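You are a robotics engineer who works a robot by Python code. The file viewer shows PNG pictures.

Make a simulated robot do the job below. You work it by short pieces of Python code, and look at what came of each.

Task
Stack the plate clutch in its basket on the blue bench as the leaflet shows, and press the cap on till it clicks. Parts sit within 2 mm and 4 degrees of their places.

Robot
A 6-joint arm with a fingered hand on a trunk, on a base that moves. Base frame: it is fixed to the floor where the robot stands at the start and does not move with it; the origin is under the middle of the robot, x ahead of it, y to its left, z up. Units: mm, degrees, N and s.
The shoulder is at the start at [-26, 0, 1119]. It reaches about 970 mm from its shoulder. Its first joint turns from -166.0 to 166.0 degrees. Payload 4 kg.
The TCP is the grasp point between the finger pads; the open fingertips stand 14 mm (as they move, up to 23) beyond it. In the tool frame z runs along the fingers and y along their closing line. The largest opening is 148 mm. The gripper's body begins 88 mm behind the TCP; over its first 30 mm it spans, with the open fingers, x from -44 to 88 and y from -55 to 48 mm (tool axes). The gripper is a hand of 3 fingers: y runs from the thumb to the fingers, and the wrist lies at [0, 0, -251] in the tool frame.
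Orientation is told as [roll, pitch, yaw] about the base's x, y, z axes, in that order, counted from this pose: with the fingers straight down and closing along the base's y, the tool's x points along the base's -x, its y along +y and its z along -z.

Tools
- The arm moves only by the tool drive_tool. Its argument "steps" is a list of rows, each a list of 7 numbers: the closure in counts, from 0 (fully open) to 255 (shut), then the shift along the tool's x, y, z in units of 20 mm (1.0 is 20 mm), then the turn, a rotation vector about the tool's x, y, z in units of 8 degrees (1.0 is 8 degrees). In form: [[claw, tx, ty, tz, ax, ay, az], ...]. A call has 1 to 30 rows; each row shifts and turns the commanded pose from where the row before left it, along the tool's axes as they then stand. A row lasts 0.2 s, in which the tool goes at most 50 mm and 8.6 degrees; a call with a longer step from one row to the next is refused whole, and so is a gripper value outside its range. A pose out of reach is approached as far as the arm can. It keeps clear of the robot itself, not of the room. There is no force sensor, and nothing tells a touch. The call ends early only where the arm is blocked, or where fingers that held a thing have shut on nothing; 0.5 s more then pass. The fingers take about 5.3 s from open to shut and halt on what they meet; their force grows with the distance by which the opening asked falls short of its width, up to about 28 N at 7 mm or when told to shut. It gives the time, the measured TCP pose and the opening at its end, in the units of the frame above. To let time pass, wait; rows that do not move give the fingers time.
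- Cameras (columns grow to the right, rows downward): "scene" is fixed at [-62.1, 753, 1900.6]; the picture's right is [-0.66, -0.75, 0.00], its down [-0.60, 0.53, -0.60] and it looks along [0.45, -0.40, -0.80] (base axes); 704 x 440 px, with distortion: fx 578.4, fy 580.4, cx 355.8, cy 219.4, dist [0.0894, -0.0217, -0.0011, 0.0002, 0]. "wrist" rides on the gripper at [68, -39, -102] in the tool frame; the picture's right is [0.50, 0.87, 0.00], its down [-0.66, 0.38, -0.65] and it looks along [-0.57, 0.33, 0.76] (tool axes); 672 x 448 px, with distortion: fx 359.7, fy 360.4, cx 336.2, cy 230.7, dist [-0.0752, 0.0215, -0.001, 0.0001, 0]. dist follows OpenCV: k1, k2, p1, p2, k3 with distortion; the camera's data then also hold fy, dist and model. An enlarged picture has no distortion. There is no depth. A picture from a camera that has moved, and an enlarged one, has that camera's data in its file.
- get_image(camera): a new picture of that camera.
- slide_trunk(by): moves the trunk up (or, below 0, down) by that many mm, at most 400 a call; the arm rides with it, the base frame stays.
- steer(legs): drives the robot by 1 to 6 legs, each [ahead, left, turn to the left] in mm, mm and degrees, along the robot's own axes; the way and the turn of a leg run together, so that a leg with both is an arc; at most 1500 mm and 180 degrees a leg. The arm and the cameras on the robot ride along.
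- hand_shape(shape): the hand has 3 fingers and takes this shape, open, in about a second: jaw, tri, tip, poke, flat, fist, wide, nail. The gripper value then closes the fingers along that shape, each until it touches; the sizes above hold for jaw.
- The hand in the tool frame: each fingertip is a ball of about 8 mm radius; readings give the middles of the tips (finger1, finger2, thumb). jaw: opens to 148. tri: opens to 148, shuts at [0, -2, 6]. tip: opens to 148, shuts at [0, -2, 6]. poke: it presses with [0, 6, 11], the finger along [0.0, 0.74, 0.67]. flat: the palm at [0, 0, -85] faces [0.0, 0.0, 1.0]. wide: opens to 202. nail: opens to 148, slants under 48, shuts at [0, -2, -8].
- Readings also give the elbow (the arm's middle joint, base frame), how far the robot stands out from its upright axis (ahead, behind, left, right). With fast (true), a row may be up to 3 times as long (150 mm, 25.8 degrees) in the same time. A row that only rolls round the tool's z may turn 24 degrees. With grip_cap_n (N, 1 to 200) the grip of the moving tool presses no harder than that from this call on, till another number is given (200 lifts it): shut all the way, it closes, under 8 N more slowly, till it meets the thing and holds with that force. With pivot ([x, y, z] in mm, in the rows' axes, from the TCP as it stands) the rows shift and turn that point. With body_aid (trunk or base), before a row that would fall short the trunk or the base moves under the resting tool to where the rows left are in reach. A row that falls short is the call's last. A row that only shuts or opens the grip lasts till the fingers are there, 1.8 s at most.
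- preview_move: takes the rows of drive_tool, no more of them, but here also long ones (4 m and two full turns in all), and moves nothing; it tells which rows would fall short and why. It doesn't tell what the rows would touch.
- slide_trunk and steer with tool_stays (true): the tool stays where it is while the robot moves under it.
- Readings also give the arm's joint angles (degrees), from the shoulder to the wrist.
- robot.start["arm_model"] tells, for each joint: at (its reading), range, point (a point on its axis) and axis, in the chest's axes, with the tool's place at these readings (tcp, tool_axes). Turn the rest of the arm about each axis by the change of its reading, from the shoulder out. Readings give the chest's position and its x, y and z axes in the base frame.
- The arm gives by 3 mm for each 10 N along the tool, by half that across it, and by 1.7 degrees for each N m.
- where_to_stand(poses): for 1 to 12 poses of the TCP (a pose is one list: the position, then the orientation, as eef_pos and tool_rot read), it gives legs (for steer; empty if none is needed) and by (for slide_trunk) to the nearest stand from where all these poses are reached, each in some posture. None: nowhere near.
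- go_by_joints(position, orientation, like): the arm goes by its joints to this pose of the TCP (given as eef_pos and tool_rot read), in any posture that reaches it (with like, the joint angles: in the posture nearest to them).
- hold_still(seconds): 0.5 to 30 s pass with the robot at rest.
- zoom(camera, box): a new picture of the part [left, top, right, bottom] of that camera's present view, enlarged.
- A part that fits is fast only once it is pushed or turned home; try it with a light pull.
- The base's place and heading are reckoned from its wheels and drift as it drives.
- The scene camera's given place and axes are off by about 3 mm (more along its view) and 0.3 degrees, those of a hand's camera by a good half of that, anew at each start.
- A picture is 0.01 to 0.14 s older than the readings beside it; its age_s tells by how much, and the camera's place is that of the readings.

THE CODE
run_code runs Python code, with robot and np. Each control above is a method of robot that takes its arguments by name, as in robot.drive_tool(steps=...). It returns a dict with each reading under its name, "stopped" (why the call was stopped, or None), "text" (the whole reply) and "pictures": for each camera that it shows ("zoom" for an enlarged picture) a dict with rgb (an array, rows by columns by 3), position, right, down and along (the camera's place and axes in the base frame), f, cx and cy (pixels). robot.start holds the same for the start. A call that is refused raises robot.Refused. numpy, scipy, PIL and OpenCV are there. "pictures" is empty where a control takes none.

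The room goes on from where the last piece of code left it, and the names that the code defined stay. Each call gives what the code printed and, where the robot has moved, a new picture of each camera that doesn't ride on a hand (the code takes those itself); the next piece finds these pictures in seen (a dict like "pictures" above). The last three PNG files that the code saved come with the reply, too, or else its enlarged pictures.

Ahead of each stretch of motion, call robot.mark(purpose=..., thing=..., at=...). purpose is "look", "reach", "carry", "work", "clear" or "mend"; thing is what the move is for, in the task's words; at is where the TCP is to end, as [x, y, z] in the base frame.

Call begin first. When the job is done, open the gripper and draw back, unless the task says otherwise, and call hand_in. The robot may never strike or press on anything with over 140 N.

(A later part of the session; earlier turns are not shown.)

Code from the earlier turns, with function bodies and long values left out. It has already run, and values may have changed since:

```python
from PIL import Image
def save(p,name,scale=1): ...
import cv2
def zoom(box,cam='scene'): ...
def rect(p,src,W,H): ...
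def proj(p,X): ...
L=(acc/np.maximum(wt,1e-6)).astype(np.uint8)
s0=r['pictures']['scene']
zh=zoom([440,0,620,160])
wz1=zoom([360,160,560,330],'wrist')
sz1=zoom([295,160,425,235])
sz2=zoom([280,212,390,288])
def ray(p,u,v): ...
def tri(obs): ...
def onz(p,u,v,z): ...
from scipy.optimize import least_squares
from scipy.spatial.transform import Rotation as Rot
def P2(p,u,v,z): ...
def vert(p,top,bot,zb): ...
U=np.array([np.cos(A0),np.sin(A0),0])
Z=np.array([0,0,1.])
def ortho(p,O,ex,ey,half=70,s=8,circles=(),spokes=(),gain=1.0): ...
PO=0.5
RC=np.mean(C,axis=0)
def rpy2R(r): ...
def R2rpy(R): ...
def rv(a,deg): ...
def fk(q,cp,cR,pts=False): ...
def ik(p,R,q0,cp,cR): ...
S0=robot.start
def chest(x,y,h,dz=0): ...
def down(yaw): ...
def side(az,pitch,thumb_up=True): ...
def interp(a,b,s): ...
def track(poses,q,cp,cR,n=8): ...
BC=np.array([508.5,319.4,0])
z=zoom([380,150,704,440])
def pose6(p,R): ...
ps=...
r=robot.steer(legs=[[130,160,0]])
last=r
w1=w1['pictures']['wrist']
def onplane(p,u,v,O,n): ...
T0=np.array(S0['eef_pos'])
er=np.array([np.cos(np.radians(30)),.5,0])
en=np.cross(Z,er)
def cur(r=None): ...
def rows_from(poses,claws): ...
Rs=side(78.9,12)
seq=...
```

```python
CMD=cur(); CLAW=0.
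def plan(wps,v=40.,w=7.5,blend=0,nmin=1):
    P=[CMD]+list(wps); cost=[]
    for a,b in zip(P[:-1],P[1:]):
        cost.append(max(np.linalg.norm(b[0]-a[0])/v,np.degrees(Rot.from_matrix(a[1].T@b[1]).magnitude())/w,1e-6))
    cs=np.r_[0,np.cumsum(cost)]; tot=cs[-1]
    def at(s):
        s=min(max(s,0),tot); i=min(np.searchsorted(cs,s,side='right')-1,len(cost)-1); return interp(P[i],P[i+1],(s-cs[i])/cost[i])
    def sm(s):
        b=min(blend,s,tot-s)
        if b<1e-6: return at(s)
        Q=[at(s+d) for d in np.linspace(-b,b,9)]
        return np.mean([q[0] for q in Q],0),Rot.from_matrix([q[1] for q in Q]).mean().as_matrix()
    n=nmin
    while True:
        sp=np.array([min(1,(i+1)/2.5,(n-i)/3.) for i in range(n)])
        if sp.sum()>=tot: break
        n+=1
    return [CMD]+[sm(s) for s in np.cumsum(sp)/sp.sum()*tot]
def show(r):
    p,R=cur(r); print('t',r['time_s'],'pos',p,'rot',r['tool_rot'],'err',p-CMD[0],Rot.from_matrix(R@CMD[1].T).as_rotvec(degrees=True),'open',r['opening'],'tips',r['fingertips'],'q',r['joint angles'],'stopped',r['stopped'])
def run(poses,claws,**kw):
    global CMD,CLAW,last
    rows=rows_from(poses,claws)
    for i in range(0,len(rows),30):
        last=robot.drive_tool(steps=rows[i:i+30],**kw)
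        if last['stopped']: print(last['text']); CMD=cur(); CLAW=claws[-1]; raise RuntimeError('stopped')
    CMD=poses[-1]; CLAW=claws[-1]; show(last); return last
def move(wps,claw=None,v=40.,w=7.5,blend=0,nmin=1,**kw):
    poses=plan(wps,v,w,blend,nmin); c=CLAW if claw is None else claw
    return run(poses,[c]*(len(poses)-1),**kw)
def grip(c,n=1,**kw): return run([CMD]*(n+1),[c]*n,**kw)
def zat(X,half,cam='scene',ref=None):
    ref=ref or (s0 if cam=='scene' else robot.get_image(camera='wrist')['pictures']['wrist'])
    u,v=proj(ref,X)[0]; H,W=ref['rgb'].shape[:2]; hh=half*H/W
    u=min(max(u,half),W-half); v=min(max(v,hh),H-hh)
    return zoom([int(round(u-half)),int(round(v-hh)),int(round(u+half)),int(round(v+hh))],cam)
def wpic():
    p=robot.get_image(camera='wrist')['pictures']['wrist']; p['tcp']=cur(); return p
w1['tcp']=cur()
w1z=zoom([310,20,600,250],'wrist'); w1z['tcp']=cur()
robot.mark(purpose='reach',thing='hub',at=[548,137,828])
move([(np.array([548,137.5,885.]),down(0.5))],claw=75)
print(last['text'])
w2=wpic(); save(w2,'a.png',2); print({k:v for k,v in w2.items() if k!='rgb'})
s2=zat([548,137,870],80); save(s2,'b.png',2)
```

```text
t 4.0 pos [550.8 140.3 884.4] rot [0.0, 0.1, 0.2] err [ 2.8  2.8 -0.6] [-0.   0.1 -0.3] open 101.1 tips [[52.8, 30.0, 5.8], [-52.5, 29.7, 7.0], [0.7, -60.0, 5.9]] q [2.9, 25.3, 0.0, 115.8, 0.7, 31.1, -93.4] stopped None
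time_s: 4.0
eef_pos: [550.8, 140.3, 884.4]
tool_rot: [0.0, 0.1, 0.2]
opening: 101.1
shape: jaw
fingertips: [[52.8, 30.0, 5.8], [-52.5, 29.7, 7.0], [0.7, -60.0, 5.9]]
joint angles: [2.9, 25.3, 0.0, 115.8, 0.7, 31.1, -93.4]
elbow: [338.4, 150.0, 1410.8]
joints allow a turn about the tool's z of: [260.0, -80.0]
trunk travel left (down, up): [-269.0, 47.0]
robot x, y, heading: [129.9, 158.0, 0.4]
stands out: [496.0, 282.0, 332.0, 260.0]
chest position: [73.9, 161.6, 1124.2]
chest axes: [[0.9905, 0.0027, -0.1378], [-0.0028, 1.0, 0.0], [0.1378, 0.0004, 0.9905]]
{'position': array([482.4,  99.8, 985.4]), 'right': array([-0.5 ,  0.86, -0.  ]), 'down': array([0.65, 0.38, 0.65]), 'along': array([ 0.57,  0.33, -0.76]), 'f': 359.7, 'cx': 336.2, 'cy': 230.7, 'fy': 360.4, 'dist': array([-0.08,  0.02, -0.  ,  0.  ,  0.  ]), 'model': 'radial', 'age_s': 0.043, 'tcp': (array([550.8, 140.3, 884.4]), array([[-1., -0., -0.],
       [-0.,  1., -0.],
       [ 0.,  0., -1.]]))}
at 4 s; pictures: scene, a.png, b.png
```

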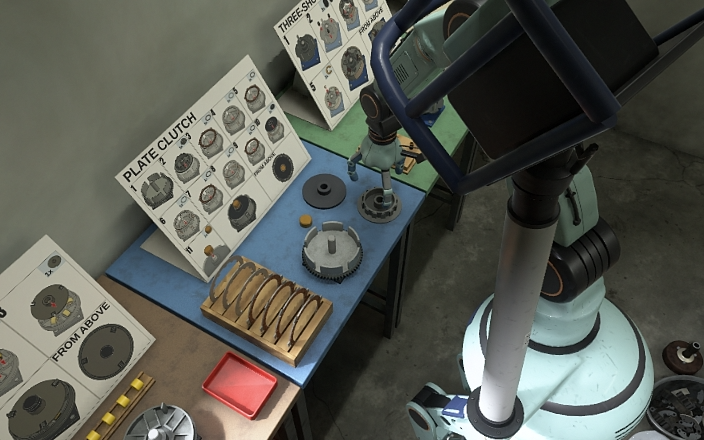

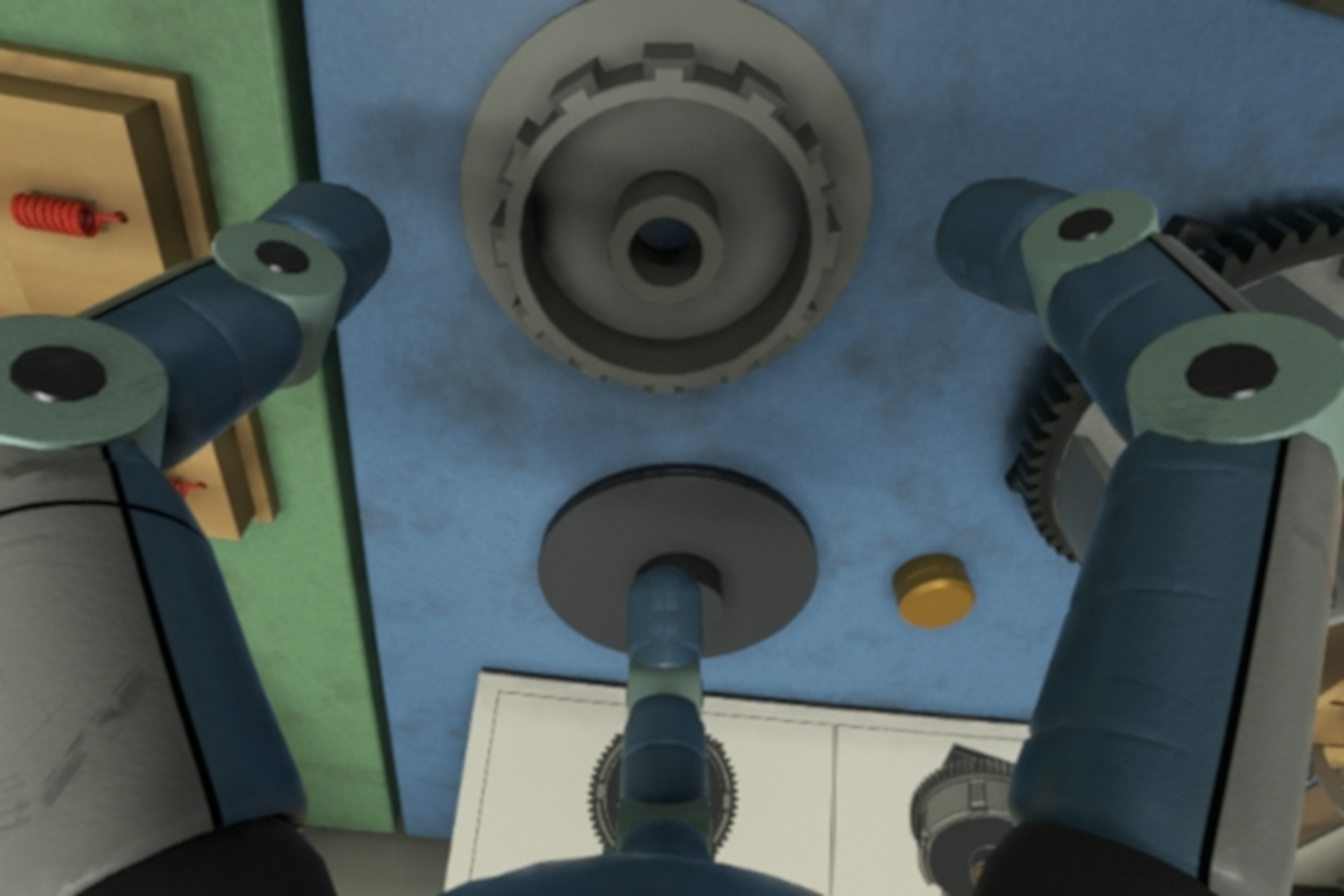

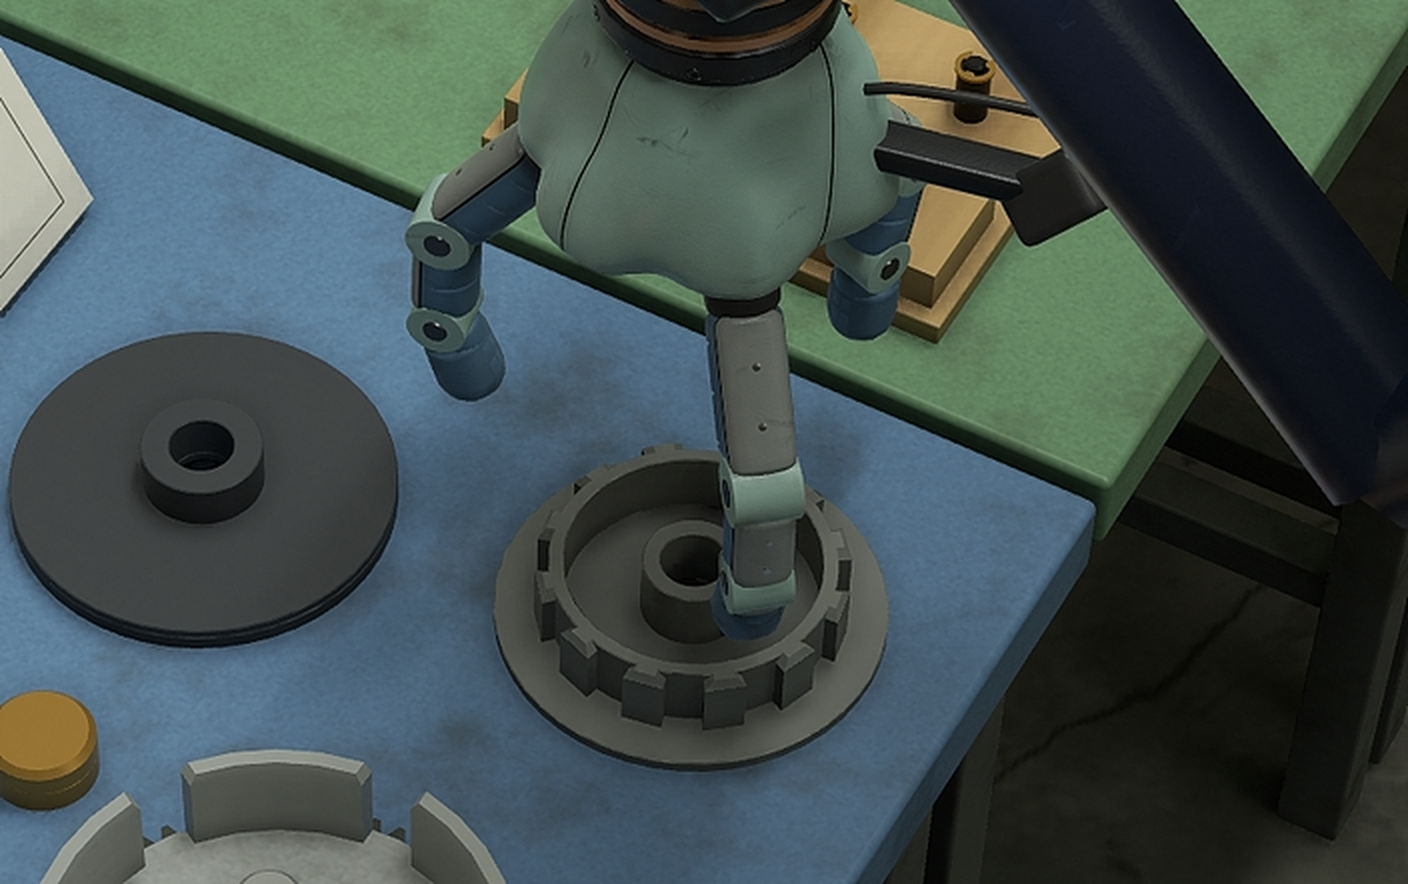

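```python
from scipy.ndimage import map_coordinates, gaussian_filter
SH=dict(Ri=56.,Rt=57.3,Ro=61.5,Hw=29.5,sa=7.3,sb=9.3,Hs=52.,Rs=8.4,Rst=7.3,
 hF=54.,hf=3.,hH=22.,hD=39.,hI=35.4,hB=14.,hb=9.,hT=42.5,hw=5.5,hc=2.5,
 pR=54.2,pt=7.,pB=17.,pb=9.,pH=22.,cR=15.,cr=13.3,cH=17.,
 fi=44.3,fo=54.5,ft=3.8,fT=61.,fw=6.5,si=43.5,so=54.,st=2.2,sT=40.,sw=3.3,sw2=3.9)
def arc(r,z,a0=0,a1=360,n=None,step=3.):
    n=n or 72; a=np.radians(a0+(a1-a0)*(np.arange(n)+.5)/n)
    return np.c_[r*np.cos(a),r*np.sin(a),np.full(n,z),-np.sin(a),np.cos(a),np.zeros(n)]
def seg(a,b,n=4):
    a=np.array(a,float);b=np.array(b,float);s=((np.arange(n)+1)/(n+1))[:,None];d=(b-a)/np.linalg.norm(b-a)
    return np.c_[a+(b-a)*s,np.tile(d,(n,1))]
def pol(r,a,z): return [r*np.cos(np.radians(a)),r*np.sin(np.radians(a)),z]
_RZ={}
def rep(E,n):
    if n not in _RZ: _RZ[n]=[rv(Z,360*k/n).T for k in range(n)]
    return np.vstack([np.c_[E[:,:3]@M,E[:,3:]@M] for M in _RZ[n]])
def sil(r,z0,z1,c,n=6):
    d=np.hypot(c[0],c[1]); a=np.degrees(np.arctan2(c[1],c[0])); b=np.degrees(np.arccos(min(r/d,1)))
    return np.vstack([seg(pol(r,a+s*b,z0),pol(r,a+s*b,z1),n) for s in(1,-1)])
def edges(kind,S,c):
    if kind=='basket':
        E=[arc(S['Ro'],S['Hw'],11,49,12),arc(S['Rt'],S['Hw'],11,49,12),arc(S['Ri'],0,10,50,8),arc(S['Ro'],0,10,50,8)]
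        for s in(1,-1):
            E+=[seg(pol(S['Ri'],s*S['sa'],0),pol(S['Ri'],s*S['sa'],S['Hw']-3),5),seg(pol(S['Ro'],s*S['sa'],0),pol(S['Ro'],s*S['sa'],S['Hw']-3),5),seg(pol(S['Rt'],s*S['sb'],S['Hw']),pol(S['Ro'],s*S['sb'],S['Hw']),2)]
        return np.vstack([rep(np.vstack(E),6),arc(S['Rst'],S['Hs'],n=24),arc(S['Rs'],0,n=20),sil(S['Rs'],0,S['Hs']-2,c,14)])
    if kind=='hub':
        T,w=S['hT'],S['hw']; zt=S['hH']-S['hc']
        E=[seg([T,-w,S['hf']],[T,w,S['hf']],3),seg([T,-w,zt],[T,w,zt],3)]+[seg([T,s*w,S['hf']],[T,s*w,zt],4) for s in(1,-1)]
        return np.vstack([rep(np.vstack(E),12),rep(arc(S['hD'],S['hH'],9,21,3),12),arc(S['hF'],S['hf']),arc(S['hI'],S['hH']),arc(S['hB'],S['hH'],n=36),arc(S['hb'],S['hH'],n=30)])
    if kind=='pp':
        a=np.degrees(np.arctan2(c[1],c[0]))
        return np.vstack([arc(S['pR'],S['pt']),arc(S['pR'],0,a-60,a+60,24),arc(S['pB'],S['pH'],n=36),arc(S['pB'],S['pt'],a-70,a+70,14),arc(S['pb'],S['pH'],n=30),sil(S['pB'],S['pt'],S['pH'],c,3)])
    if kind=='cap':
        a=np.degrees(np.arctan2(c[1],c[0]))
        return np.vstack([arc(S['cr'],S['cH'],n=36),arc(S['cR'],0,a-70,a+70,16),sil(S['cR'],0,S['cH']-2,c,5)])
    if kind in('F','S'):
        t=(S['ft'] if kind=='F' else S['st'])/2; sg=1 if c[2]>0 else -1; out=[]
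        for z in (sg*t,-sg*t):
            if kind=='F':
                T,w=S['fT'],S['fw']; zz=z*S.get('fk',0.85)
                E=[arc(S['fo'],z,10,50,12),arc(S['fi'],z,0,60,15),seg([T,-w,zz],[T,w,zz],4),seg([55.5,w,zz],[T,w,zz],3),seg([55.5,-w,zz],[T,-w,zz],3)]
                out.append(rep(np.vstack(E),6))
            else:
                T,w,w2=S['sT'],S['sw'],S['sw2']
                E=[arc(S['so'],z,0,30,8),arc(S['si'],z,8,22,4),seg([T,-w,z],[T,w,z],2),seg([T,w,z],[S['si'],w2,z],2),seg([T,-w,z],[S['si'],-w2,z],2)]
                out.append(rep(np.vstack(E),12))
        return np.vstack(out)
    if kind=='rack':
        a,b=S.get('ra',115.),S.get('rb',72.)
        c4=[[a,b],[-a,b],[-a,-b],[a,-b]]; E=[]
        for i in range(4): E.append(seg(c4[i]+[0],c4[(i+1)%4]+[0],30))
        for s in(1,-1): E.append(seg([-a,s*S.get('rc',64.),0],[a,s*S.get('rc',64.),0],30))
        return np.vstack(E)
def inside(kind,S,P,m=0.15):
    x,y,z=P[...,0],P[...,1],P[...,2]; r=np.hypot(x,y); a=np.degrees(np.arctan2(y,x))
    fold=lambda n:np.abs((a+n/2)%n-n/2)
    if kind=='basket': return ((r>np.where(z>S['Hw']-2.5,S['Rt'],S['Ri'])+m)&(r<S['Ro']-m)&(z<S['Hw']-m)&(z>-1)&(fold(60)>np.where(z>S['Hw']-2,S['sb'],S['sa'])+m))|((r<S['Rs']-m)&(z<S['Hs']-1)&(z>-1))|((r<S['Ro'])&(z<-m)&(z>-20))
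    if kind=='hub':
        f=np.radians(fold(30)); return (z>0)&(((r<S['hF']-m)&(z<S['hf']-m)&(r>S['hb']))|((z<S['hH']-m)&(((r>S['hI']+m)&(r<S['hD']-m))|((r>S['hb']+m)&(r<S['hB']-m))))|((z<S['hH']-S['hc']-m)&(r>S['hI']+1)&(r*np.cos(f)<S['hT']-m)&(r*np.sin(f)<S['hw']-m)))
    if kind=='pp': return (z>m)&(r>S['pb']+m)&(((r<S['pR']-m)&(z<S['pt']-m))|((r<S['pB']-m)&(z<S['pH']-m)))
    if kind=='cap': return (z>m)&(r<S['cR']-m)&(z<S['cH']-1.5)
    if kind=='F':
        f=np.radians(fold(60)); return (np.abs(z)<S['ft']/2-m)&(r>S['fi']+m)&((r<S['fo']-m)|((r*np.cos(f)<S['fT']-m)&(r*np.sin(f)<S['fw']-m)))
    if kind=='S':
        f=np.radians(fold(30)); return (np.abs(z)<S['st']/2-m)&(r<S['so']-m)&((r>S['si']+m)|((r*np.cos(f)>S['sT']+m)&(r*np.sin(f)<S['sw']-m)))
    if kind=='rack': return (np.abs(x)<114)&(np.abs(y)<71)&(z<-m)&(z>-40)
def hand_caps(tcp,tips):
    p,R=tcp; caps=[([0,0,-130],[0,0,-135],58),([0,0,-130],[0,0,-260],48),([40,-23,-135],[85,-49,-125],20)]
    for t in tips:
        t=np.array(t,float); e=np.r_[t[:2],0]; rr=np.linalg.norm(e); e/=rr
        j1=e*np.interp(rr,[8,35,60,82],[48,61,68,67])+Z*np.interp(rr,[8,35,60,82],[-34,-42,-48,-47])
        caps+=[(e*40-88*Z,j1,14),(j1,(j1+t)/2+e*2,14),((j1+t)/2+e*2,t,11.5)]
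    return [(p+R@np.array(a,float),p+R@np.array(b,float),r) for a,b,r in caps]
def visible(Pw,c,objs,caps):
    d=c-Pw; Ln=np.linalg.norm(d,axis=1); d=d/Ln[:,None]
    s=np.r_[np.arange(.4,6,.4),np.arange(6,130,1.)]; Q=Pw[:,None]+d[:,None]*s[None,:,None]; ok=np.ones(len(Pw),bool)
    for o in objs: ok&=~(inside(o['kind'],SH,(Q-o['p'])@o['R'])&(s[None]<Ln[:,None])).any(1)
    if caps:
        s=np.arange(0,420,3.); Q=Pw[:,None]+d[:,None]*s[None,:,None]
        for a,b,r in caps:
            if np.linalg.norm(b-c)<40 and r==20: continue
            ab=b-a; t=np.clip((Q-a)@ab/(ab@ab),0,1); ok&=~((np.linalg.norm(Q-a-t[...,None]*ab,axis=2)<r)&(s[None]<Ln[:,None]-15)).any(1)
    return ok
def camd(p,d):
    q=dict(p); M=Rot.from_rotvec(np.radians(d[3:])).as_matrix(); q['position']=p['position']+d[:3]
    for k in('right','down','along'): q[k]=M@p[k]
    return q
def wedges(o,S,c):
    E=edges(o['kind'],S,(c-o['p'])@o['R']); return E[:,:3]@o['R'].T+o['p'],E[:,3:]@o['R'].T
def search(p,P,T,k,thr=2.0):
    if '_g' not in p: p['_g']=[gaussian_filter(np.sqrt(p['rgb'][...,i].astype(float)+4)*16,0.7) for i in range(3)]
    uv=proj(p,P); t=proj(p,P+T*.2)-uv; t/=np.linalg.norm(t,axis=1)[:,None]+1e-9; n=np.c_[-t[:,1],t[:,0]]
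    s=np.arange(-k-1,k+1.01,.25); G=0
    for g in p['_g']:
        v=0
        for e in(-1.5,-.5,.5,1.5):
            Q=uv[:,None]+n[:,None]*s[None,:,None]+t[:,None]*e-PO; v=v+map_coordinates(g,[Q[...,1],Q[...,0]],order=1,mode='nearest')/4
        G=G+((v[:,4:]-v[:,:-4]))**2
    G=np.sqrt(G/3); s=s[2:-2]; pk=np.zeros_like(G,bool); pk[:,1:-1]=(G[:,1:-1]>=G[:,:-2])&(G[:,1:-1]>G[:,2:])
    sc=np.sqrt(G)*pk*np.exp(-.5*(s/(k*.7))**2); i=np.clip(sc.argmax(1),1,len(s)-2); ar=np.arange(len(P))
    a,b,c=G[ar,i-1],G[ar,i],G[ar,i+1]; off=s[i]+.25*np.clip(.5*(a-c)/(a-2*b+c-1e-9),-1,1)
    H,W=p['rgb'].shape[:2]; ok=(sc.max(1)>0)&(b>thr)&(uv[:,0]>4)&(uv[:,0]<W-4)&(uv[:,1]>4)&(uv[:,1]<H-4)&(((P-p['position'])@p['along'])>20)
    return uv+n*off[:,None],n,ok,np.clip(b/8,.25,1)
def objd(o,d): return dict(o,p=o['p']+d[:3],R=Rot.from_rotvec(np.radians(d[3:])).as_matrix()@o['R'])
def fit(views,O,free,shape=(),ks=(8,5,3,2),verbose=True):
    # views: dict(pic,use,[occ],[caps],[sig]); free: name -> 6 sigmas (0 = fixed)
    names=list(free); sig=[np.array(free[n],float) for n in names]+[np.array(v.get('sig',[0]*6),float) for v in views]+[np.full(len(shape),1.5)]
    sig=np.concatenate(sig); act=sig>0; x=np.zeros(act.sum())
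    def unpack(x):
        f=np.zeros(len(sig)); f[act]=x; O2=dict(O)
        for i,n in enumerate(names): O2[n]=objd(O[n],f[6*i:6*i+6])
        b=6*len(names); cams=[camd(v['pic'],f[b+6*v.get('tie',i):b+6*v.get('tie',i)+6]) for i,v in enumerate(views)]
        S=dict(SH); b+=6*len(views)
        for i,k in enumerate(shape): S[k]=SH[k]+f[b+i]
        return O2,cams,S,f
    for k in ks:
        O2,cams,S,f=unpack(x); M=[]
        for vi,(v,c) in enumerate(zip(views,cams)):
            for n in v['use']:
                P,T=wedges(O2[n],S,c['position']); vis=visible(P,c['position'],[O2[m] for m in list(v['use'])+list(v.get('occ',[]))],v.get('caps'))
                q,nn,ok,w=search(c,P,T,k); v['pic']['_g']=c['_g']; idx=np.where(vis&ok)[0]
                if len(idx): M.append((vi,n,idx,q[idx],nn[idx],w[idx]))
        def res(x,parts=False):
            O2,cams,S,f=unpack(x); r=[]
            for vi,n,idx,q,nn,w in M:
                P,_=wedges(O2[n],S,cams[vi]['position']); r.append(((proj(cams[vi],P[idx])-q)*nn).sum(1)*(1 if parts else w))
            if parts: return r
            r=np.concatenate(r); c=max(.5,k/4); r=np.sign(r)*c*np.sqrt(np.log1p((r/c)**2))
            return np.r_[r,x/sig[act]]
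        s=least_squares(res,x,max_nfev=12,diff_step=None); x=s.x
    O2,cams,S,f=unpack(x); sd=np.zeros(len(sig)); sd[act]=np.sqrt(np.diag(np.linalg.inv(s.jac.T@s.jac)))
    if verbose:
        print(' '.join(f"v{m[0]}:{m[1]} n={len(r)} med={np.median(np.abs(r)):.2f};" for m,r in zip(M,res(x,True))))
        for i,n in enumerate(names): print(' ',n,O2[n]['p'],'d',f[6*i:6*i+6],'sd',sd[6*i:6*i+6])
        for i,v in enumerate(views):
            b=6*len(names)+6*i
            if 'sig' in v: print('  cam',i,f[b:b+6],'sd',sd[b:b+6])
        if shape: print({k:round(S[k],2) for k in shape})
    return O2,cams,S
def overlay(c,O,use,caps=None,occ=(),sc=2,gain=1.3):
    im=np.clip(cv2.resize(c['rgb'],None,fx=sc,fy=sc,interpolation=cv2.INTER_CUBIC)*gain,0,255).astype(np.uint8)
    cols=[(255,0,0),(0,255,0),(255,255,0),(0,255,255),(255,0,255)]
    for i,n in enumerate(use):
        P,T=wedges(O[n],SH,c['position']); vis=visible(P,c['position'],[O[m] for m in list(use)+list(occ)],caps)
        for u,v in proj(c,P[vis]):
            if abs(u)<3000 and abs(v)<3000: cv2.circle(im,(int(round((u*sc-.5)*8)),int(round((v*sc-.5)*8))),10,cols[i%5],-1,cv2.LINE_AA,3)
    return im
def sv(im,n): Image.fromarray(im).save(n)
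O=dict(basket=dict(kind='basket',p=np.array([508.8,319.1,825.]),R=rv(Z,48.9)),
 hub=dict(kind='hub',p=P2(sz1,918,464,817.5)-22*Z,R=rv(Z,.5)),pp=dict(kind='pp',p=P2(sz1,313,323,817.5)-22*Z,R=np.eye(3)),cap=dict(kind='cap',p=P2(sz1,116,673,812.5)-17*Z,R=np.eye(3)))
import time;t=time.time()
vs=[dict(pic=sz1,use=['hub','pp','cap']),dict(pic=sz2,use=['basket','cap'])]
O,cams,S=fit(vs,O,dict(basket=[3,3,0,0,0,3],hub=[3,3,0,0,0,3],pp=[3,3,0,0,0,0],cap=[3,3,0,0,0,0]),shape='Ri Rt Ro Hw sa sb Hs Rs Rst hF hH hD hI hB hb hT hw hc pR pt pB pb pH cR cr cH'.split(),ks=(5,3,2))
SH.update(S); print(time.time()-t)
sv(overlay(cams[0],O,['hub','pp','cap']),'a.png'); sv(overlay(cams[1],O,['basket','cap']),'b.png')
for i in range(3): print(robot.get_image(camera='wrist')['pictures']['wrist']['position'])
```

```text
v0:hub n=351 med=0.15; v0:pp n=139 med=0.13; v0:cap n=62 med=0.19; v1:basket n=300 med=0.23; v1:cap n=62 med=0.17;
  basket [508.51 319.15 825.  ] d [-0.29  0.05  0.    0.    0.   -0.13] sd [0.14 0.11 0.   0.   0.   0.06]
  hub [549.78 136.3  795.5 ] d [-0.57  0.45  0.    0.    0.   -1.6 ] sd [0.09 0.09 0.   0.   0.   0.19]
  pp [670.43 210.03 795.5 ] d [ 0.19 -0.23  0.    0.    0.    0.  ] sd [0.14 0.11 0.   0.   0.   0.  ]
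  cap [626.36 302.58 795.5 ] d [ 0.71 -0.12  0.    0.    0.    0.  ] sd [0.17 0.11 0.   0.   0.   0.  ]
{'Ri': np.float64(57.05), 'Rt': np.float64(57.33), 'Ro': np.float64(61.51), 'Hw': np.float64(29.03), 'sa': np.float64(6.77), 'sb': np.float64(8.93), 'Hs': np.float64(52.3), 'Rs': np.float64(8.49), 'Rst': np.float64(7.01), 'hF': np.float64(54.19), 'hH': np.float64(22.56), 'hD': np.float64(39.32), 'hI': np.float64(35.46), 'hB': np.float64(13.92), 'hb': np.float64(9.01), 'hT': np.float64(42.88), 'hw': np.float64(5.78), 'hc': np.float64(1.98), 'pR': np.float64(54.23), 'pt': np.float64(7.44), 'pB': np.float64(16.74), 'pb': np.float64(9.23), 'pH': np.float64(21.03), 'cR': np.float64(14.93), 'cr': np.float64(13.14), 'cH': np.float64(16.29)}
1.8907597064971924
[482.4  99.8 985.4]
[482.4  99.8 985.4]
[482.4  99.8 985.4]
at 4 s; pictures: a.png, b.png
```

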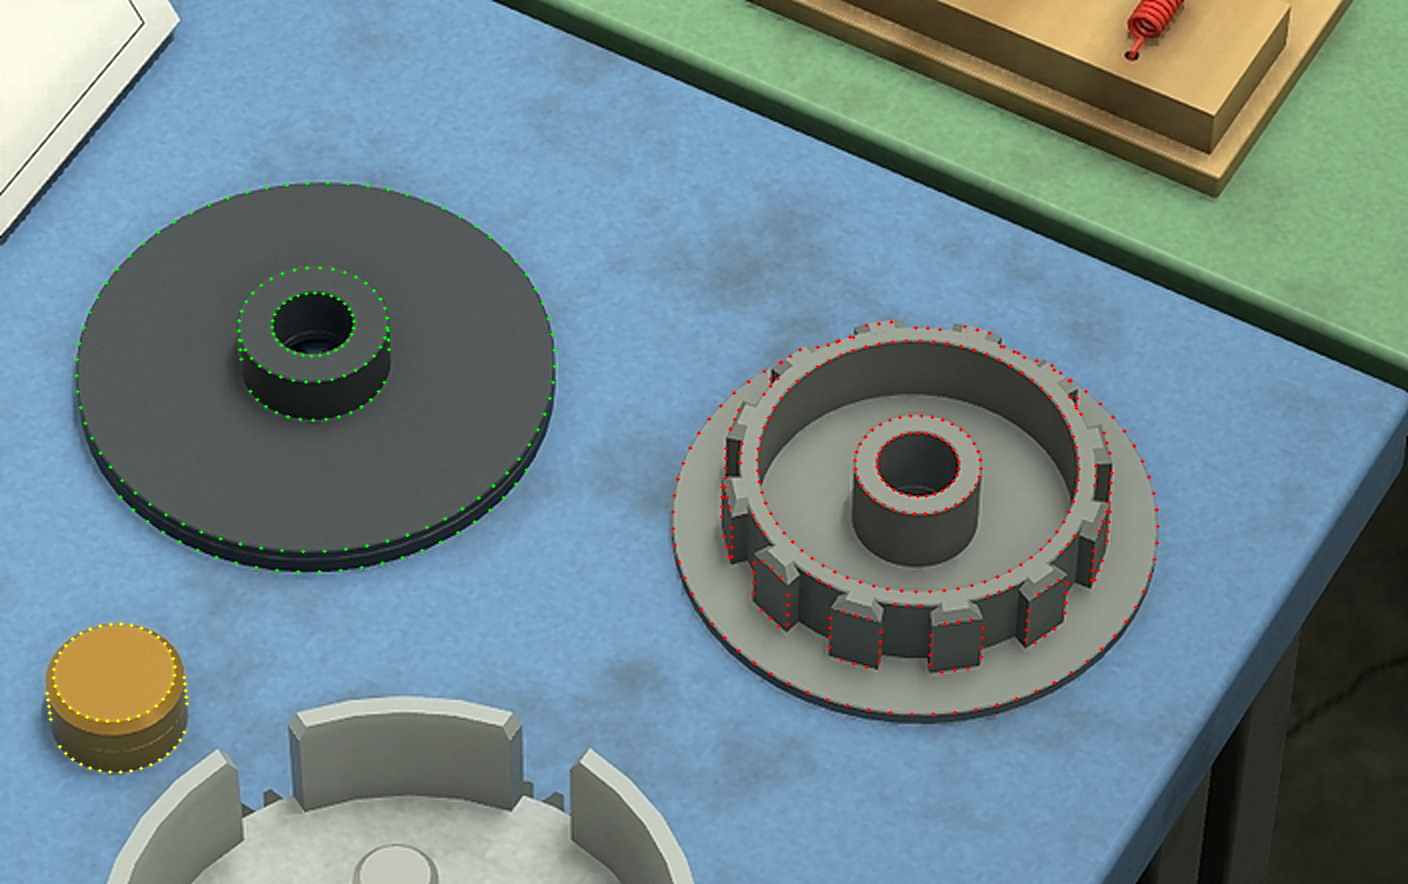

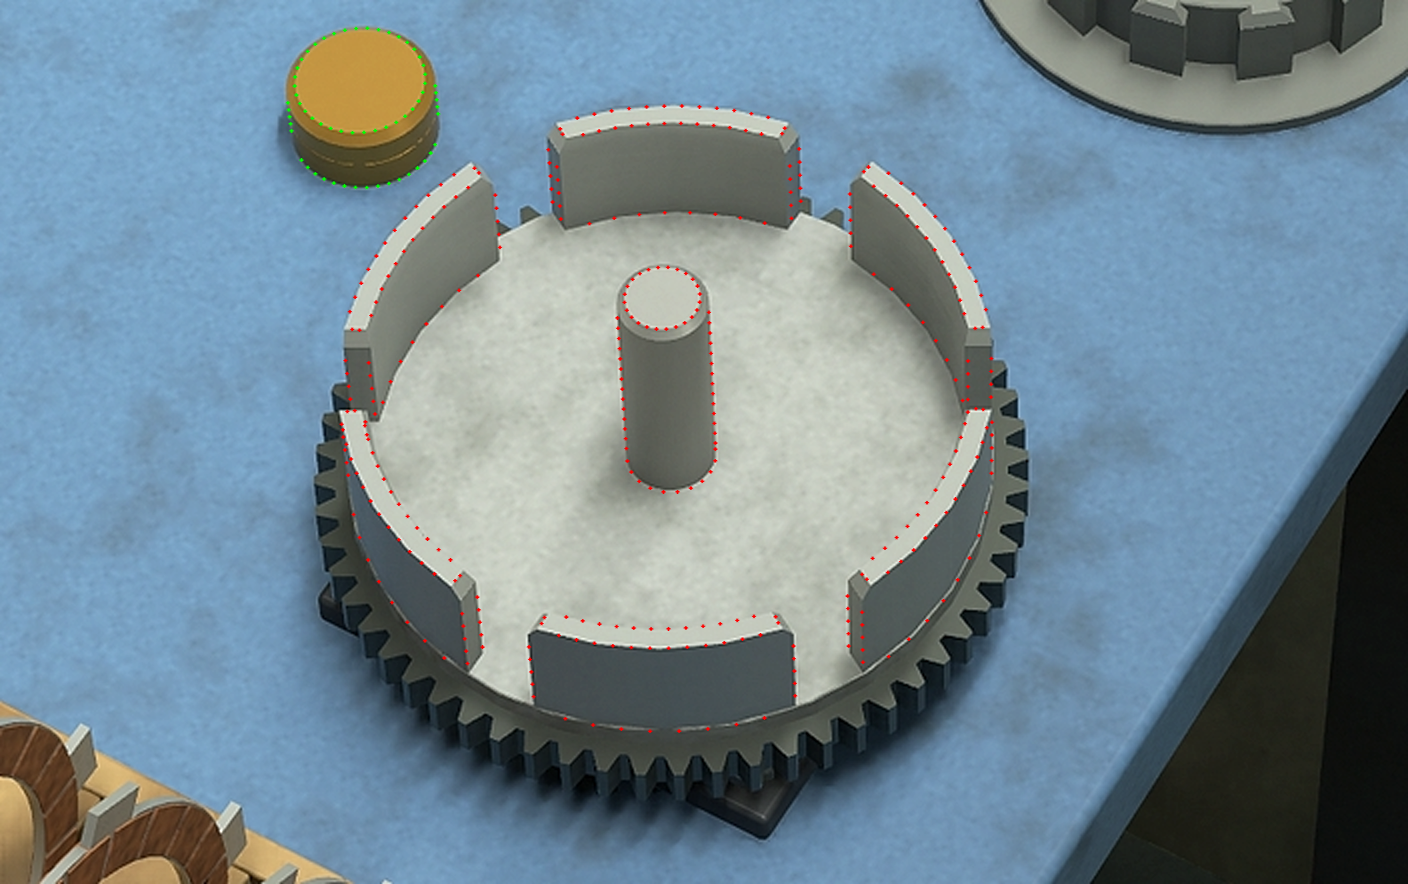

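```python
SH['Ri']=SH['Rt']=57.25
def pnp0(pic,pairs):
    def f(d): c=camd(pic,d); return np.r_[np.concatenate([proj(c,X)[0]-np.array(uv) for X,uv in pairs]),d/np.array([3,3,3,.4,.4,.4])]
    s=least_squares(f,np.zeros(6)); print('init',s.x); return camd(pic,s.x)
caps0=hand_caps(cur(S0),S0['fingertips']); caps1=hand_caps(w1['tcp'],S0['fingertips']); caps2=hand_caps(w2['tcp'],last['fingertips'])
CS=[4,4,4,.6,.6,.6]
vs=[dict(pic=sz1,use=['hub','pp','cap']),dict(pic=sz2,use=['basket','cap']),
 dict(pic=wz1,use=['hub','pp','cap','basket'],caps=caps0,sig=CS),dict(pic=w1z,use=['hub','pp','cap','basket'],caps=caps1,sig=CS),dict(pic=w2,use=['hub','pp','cap'],caps=caps2,sig=CS)]
O1,cams,S=fit(vs,O,dict(basket=[3,3,3,0,0,3],hub=[3,3,0,0,0,3],pp=[3,3,1,0,0,0],cap=[3,3,1,0,0,0]),ks=(14,8,5,3,2))
sv(overlay(cams[3],O1,['hub','pp','cap','basket'],caps1),'a.png'); sv(overlay(cams[4],O1,['hub','pp','cap','basket'],caps2),'b.png')
def camR(c): return np.c_[c['right'],c['down'],c['along']]
for w in (w1,w2):
    p,R=w['tcp']; print(R.T@(w['position']-p),(R.T@camR(w)).round(4).tolist())
```

```text
v0:hub n=347 med=0.16; v0:pp n=182 med=0.17; v0:cap n=62 med=0.18; v1:basket n=345 med=0.25; v1:cap n=62 med=0.17; v2:hub n=336 med=0.26; v2:pp n=165 med=0.30; v2:cap n=55 med=0.42; v2:basket n=101 med=0.22; v3:hub n=347 med=0.18; v3:pp n=179 med=0.29; v3:cap n=56 med=0.37; v3:basket n=139 med=0.22; v4:hub n=315 med=0.23; v4:pp n=102 med=0.33; v4:cap n=55 med=0.46;
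  basket [508.79 318.93 824.49] d [ 0.28 -0.22 -0.51  0.    0.    0.02] sd [0.08 0.06 0.14 0.   0.   0.05]
  hub [549.77 136.29 795.5 ] d [-0.01 -0.01  0.    0.    0.   -0.07] sd [0.05 0.05 0.   0.   0.   0.11]
  pp [670.63 209.91 795.24] d [ 0.2  -0.12 -0.26  0.    0.    0.  ] sd [0.12 0.09 0.17 0.   0.   0.  ]
  cap [626.56 302.46 795.18] d [ 0.19 -0.12 -0.32  0.    0.    0.  ] sd [0.14 0.1  0.22 0.   0.   0.  ]
  cam 2 [-0.78 -1.68 -0.    0.08  0.07 -0.39] sd [0.51 0.65 0.7  0.09 0.06 0.06]
  cam 3 [ 1.31  0.39 -1.16 -0.1   0.15 -0.21] sd [0.54 0.64 0.48 0.1  0.08 0.05]
  cam 4 [ 1.34 -0.11 -1.33  0.17  0.21 -0.35] sd [0.38 0.42 0.32 0.13 0.13 0.07]
[  67.82  -39.26 -102.48] [[0.498, -0.6539, -0.5697], [0.8672, 0.3761, 0.3264], [0.0009, -0.6565, 0.7544]]
[  68.72  -40.26 -100.88] [[0.4998, -0.6544, -0.5676], [0.8662, 0.3795, 0.325], [0.0028, -0.654, 0.7565]]
at 4 s; pictures: a.png, b.png
```

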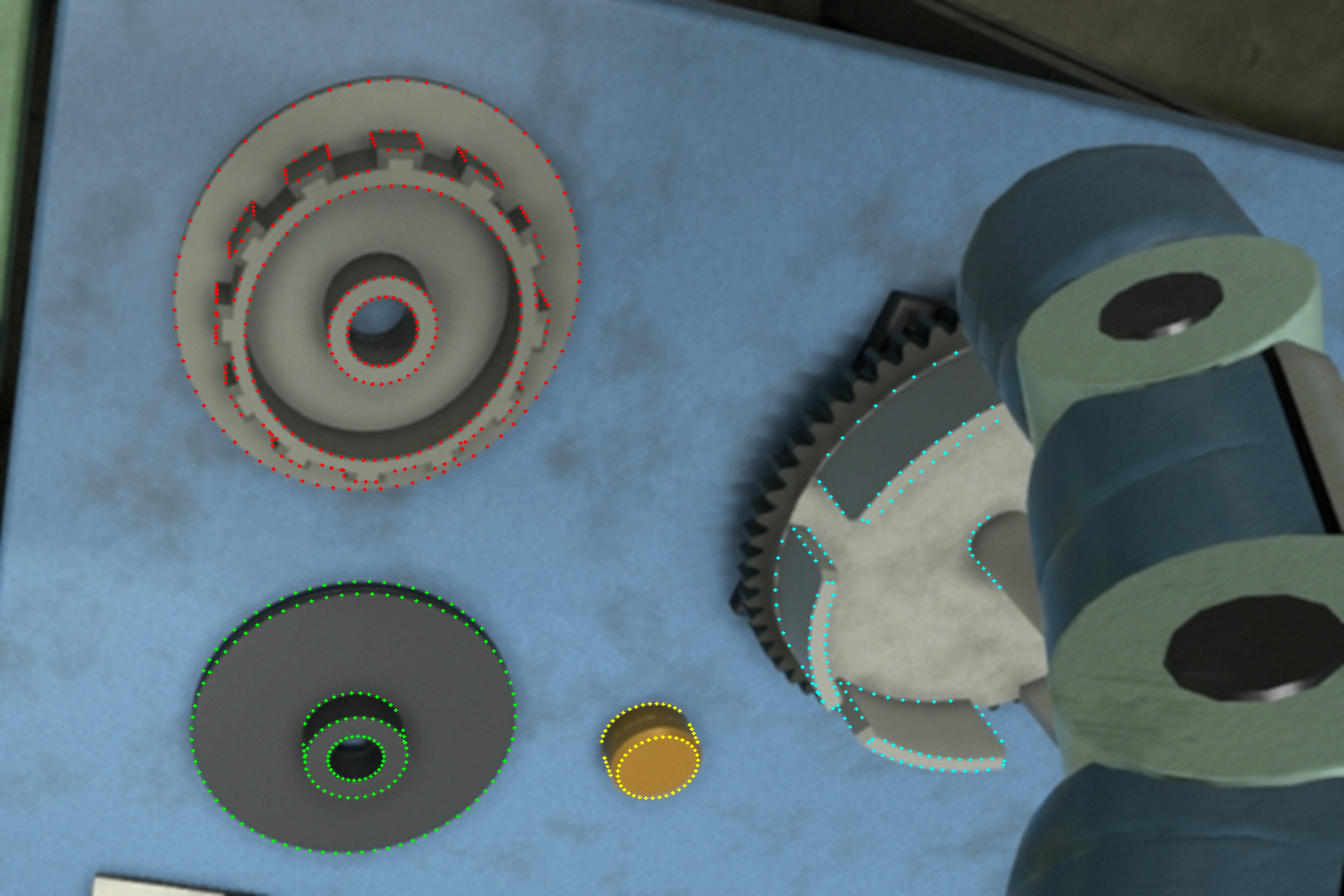

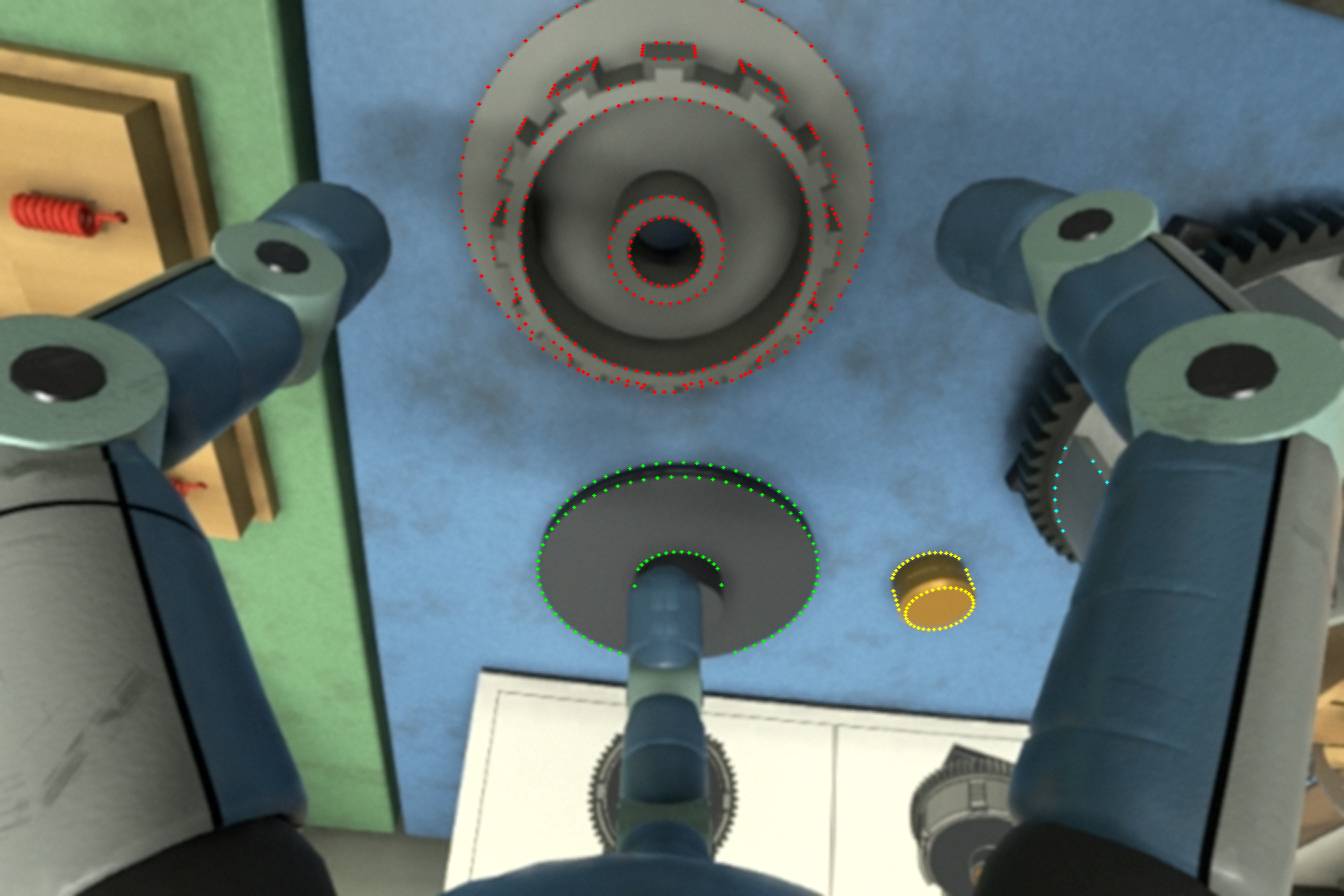

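```python
O=O1
MP=np.array([68.1,-39.3,-102.]); MR=Rot.from_matrix(np.array([[.5,.866,0],[-.655,.378,-.654],[-.567,.327,.756]]).T).as_matrix()
def tcp_of(c):
    R=Rot.from_matrix(camR(c)@MR.T).as_matrix(); return c['position']-R@MP,R
LOG=[(w1['tcp'],cams[3]),(w2['tcp'],cams[4])]
CMD=tcp_of(cams[4]); print(CMD[0],R2rpy(CMD[1]))
g=np.r_[O['hub']['p'][:2],818.]
move([(g+25*Z,down(-1.2)),(g,down(-1.2))],claw=85,v=25,blend=.5)
grip(255,grip_cap_n=20)
w3=wpic(); save(w3,'a.png',2); s3=zat(g,58); save(s3,'b.png',2)
```

```text
[551.49 138.86 881.79] [ 0.03  0.26 -0.16]
t 5.4 pos [549.1 137.3 821.6] rot [-0.3, -0.2, -0.3] err [-0.67  1.01  3.6 ] [-0.3 -0.2  0.9] open 97.8 tips [[49.9, 29.2, 5.2], [-48.5, 27.6, 5.9], [0.2, -57.0, 6.2]] q [3.0, 33.2, 0.0, 115.9, 0.3, 22.7, -92.8] stopped None
t 6.8 pos [549.6 137.7 821.4] rot [-0.3, -0.2, -0.3] err [-0.17  1.41  3.4 ] [-0.3 -0.2  0.9] open 77.8 tips [[42.6, 23.7, 5.9], [-41.1, 22.7, 6.1], [0.2, -45.5, 6.3]] q [3.0, 33.3, 0.0, 115.8, 0.2, 22.7, -92.7] stopped None
at 7 s; pictures: scene, a.png, b.png
```

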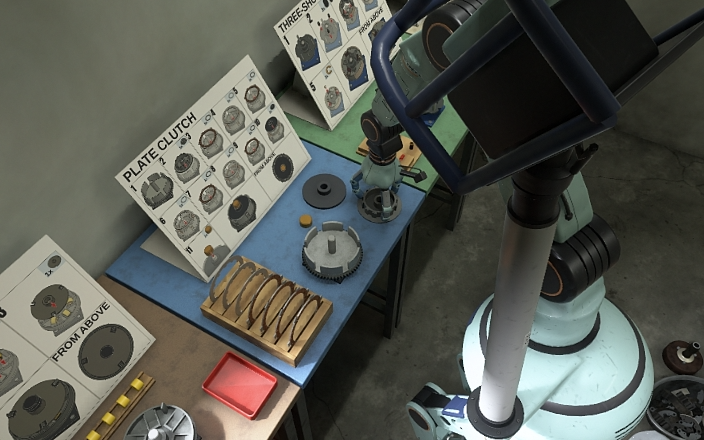

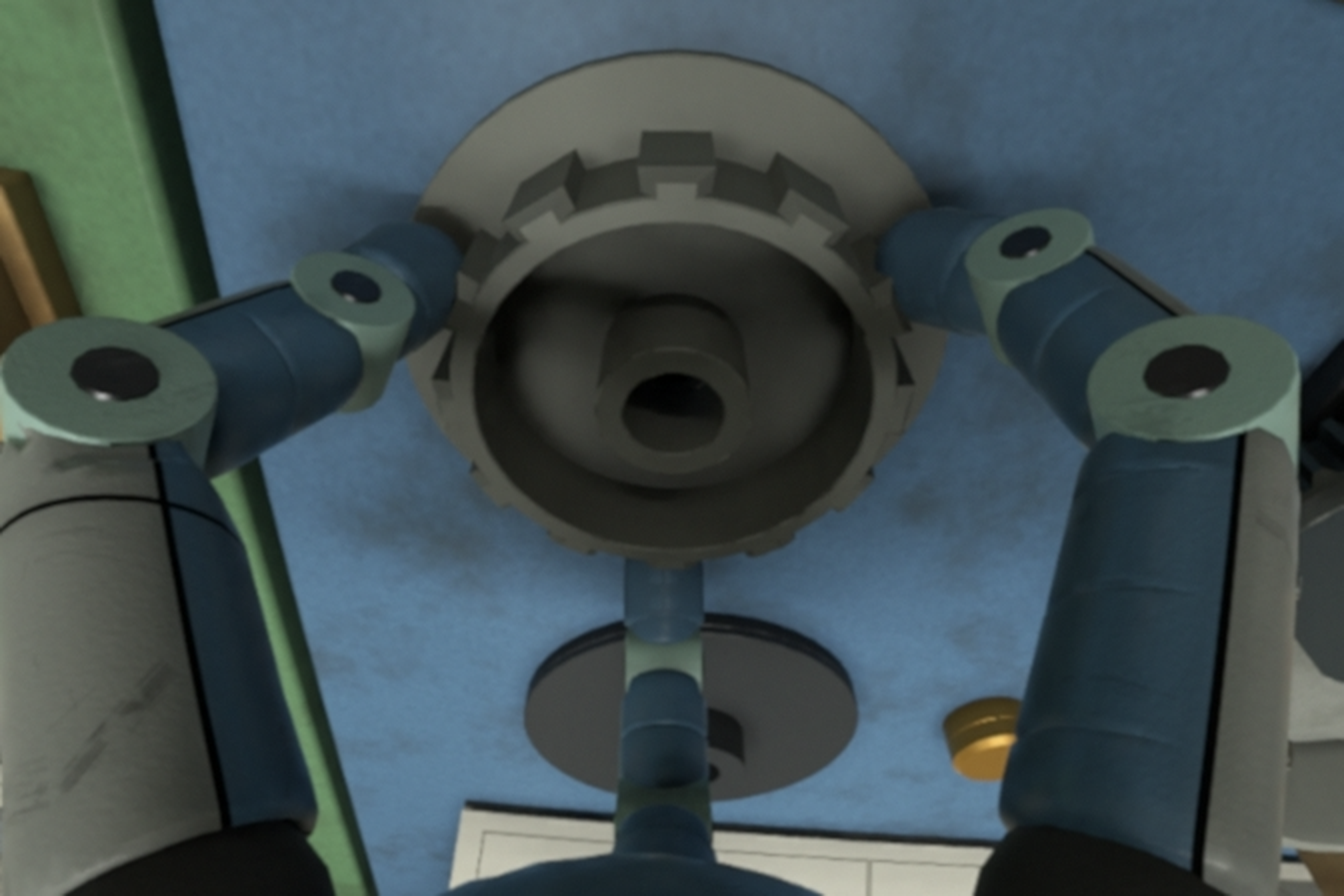

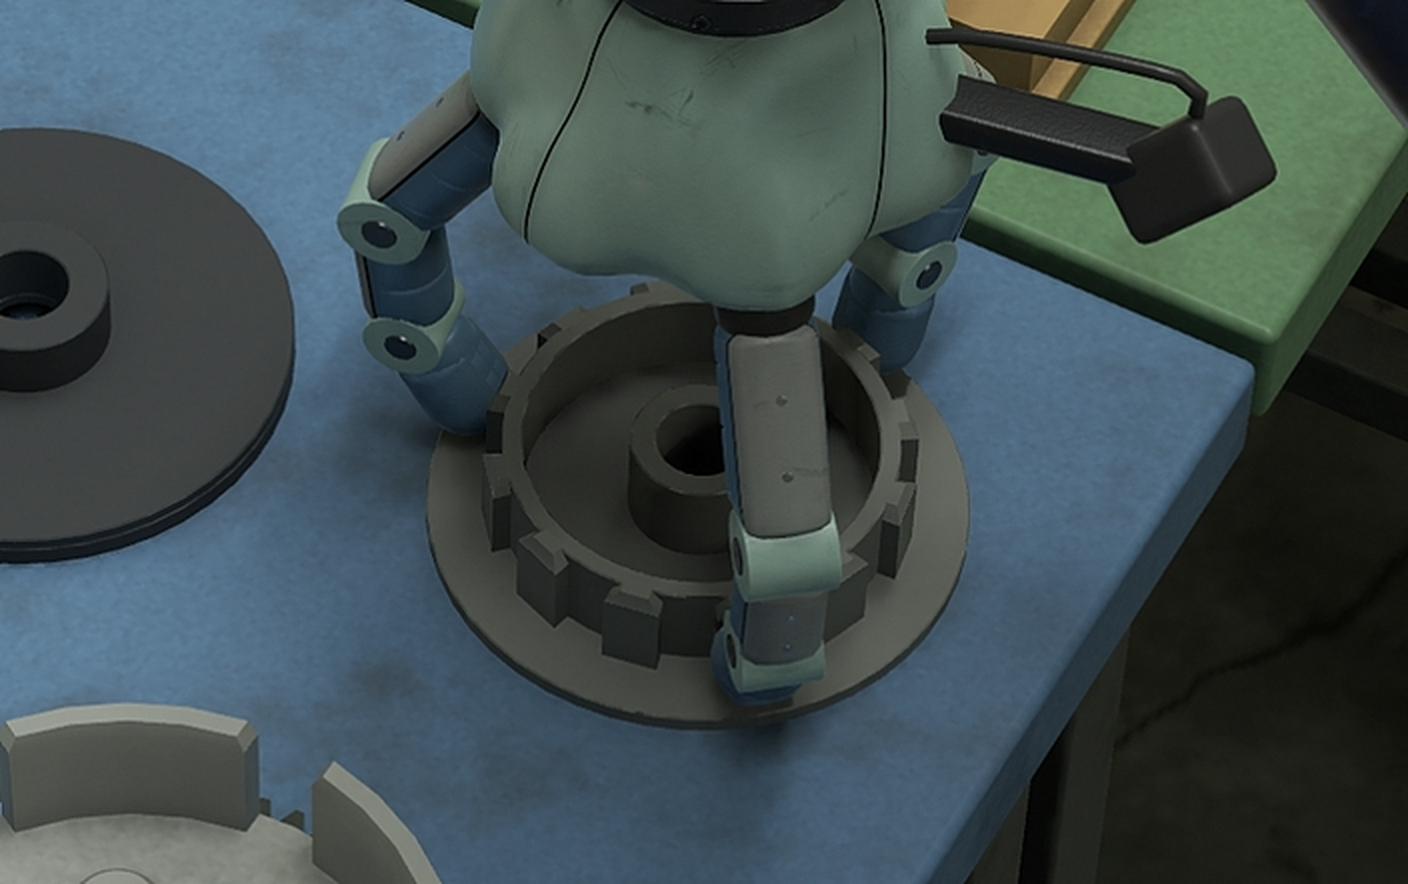

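```python
def setcam(w,tcp):
    q=dict(w); R=tcp[1]@MR; q['position']=tcp[0]+tcp[1]@MP; q['right'],q['down'],q['along']=R.T; return q
def rel(o,tcp): return tcp[1].T@(o['p']-tcp[0]),tcp[1].T@o['R']
def held(o,h,tcp): return dict(o,p=tcp[0]+tcp[1]@h[0],R=tcp[1]@h[1])
def tcp_for(p,R,h): Rt=R@h[1].T; return np.array(p)-Rt@h[0],Rt
def eul(R): return Rot.from_matrix(R).as_euler('xyz',degrees=True)
caps=hand_caps(CMD,last['fingertips'])
vs=[dict(pic=s3,use=['hub'],caps=caps),dict(pic=setcam(w3,CMD),use=['hub','pp','cap'],caps=caps,sig=CS)]
O,cams,_=fit(vs,O,dict(hub=[3,3,.5,1,1,3]),ks=(14,8,5,3,2))
T=tcp_of(cams[1]); LOG.append((w3['tcp'],cams[1])); print(T[0],R2rpy(T[1])); H=rel(O['hub'],T); print(H[0],eul(O['hub']['R']))
sv(overlay(cams[1],O,['hub','pp','cap'],caps),'a.png')
```

```text
v0:hub n=221 med=0.22; v1:hub n=259 med=0.37; v1:pp n=68 med=0.34; v1:cap n=23 med=0.23;
  hub [550.31 135.9  795.65] d [ 0.54 -0.39  0.15  0.07 -0.18 -0.15] sd [0.21 0.18 0.33 0.15 0.16 0.16]
  cam 1 [ 1.28 -0.12  0.96 -0.33 -0.15  0.46] sd [0.22 0.47 0.53 0.13 0.14 0.1 ]
[551.01 136.14 818.93] [-0.32 -0.16 -0.74]
[ 0.77 -0.12 23.28] [ 0.07 -0.18 -1.32]
at 7 s; pictures: a.png
```

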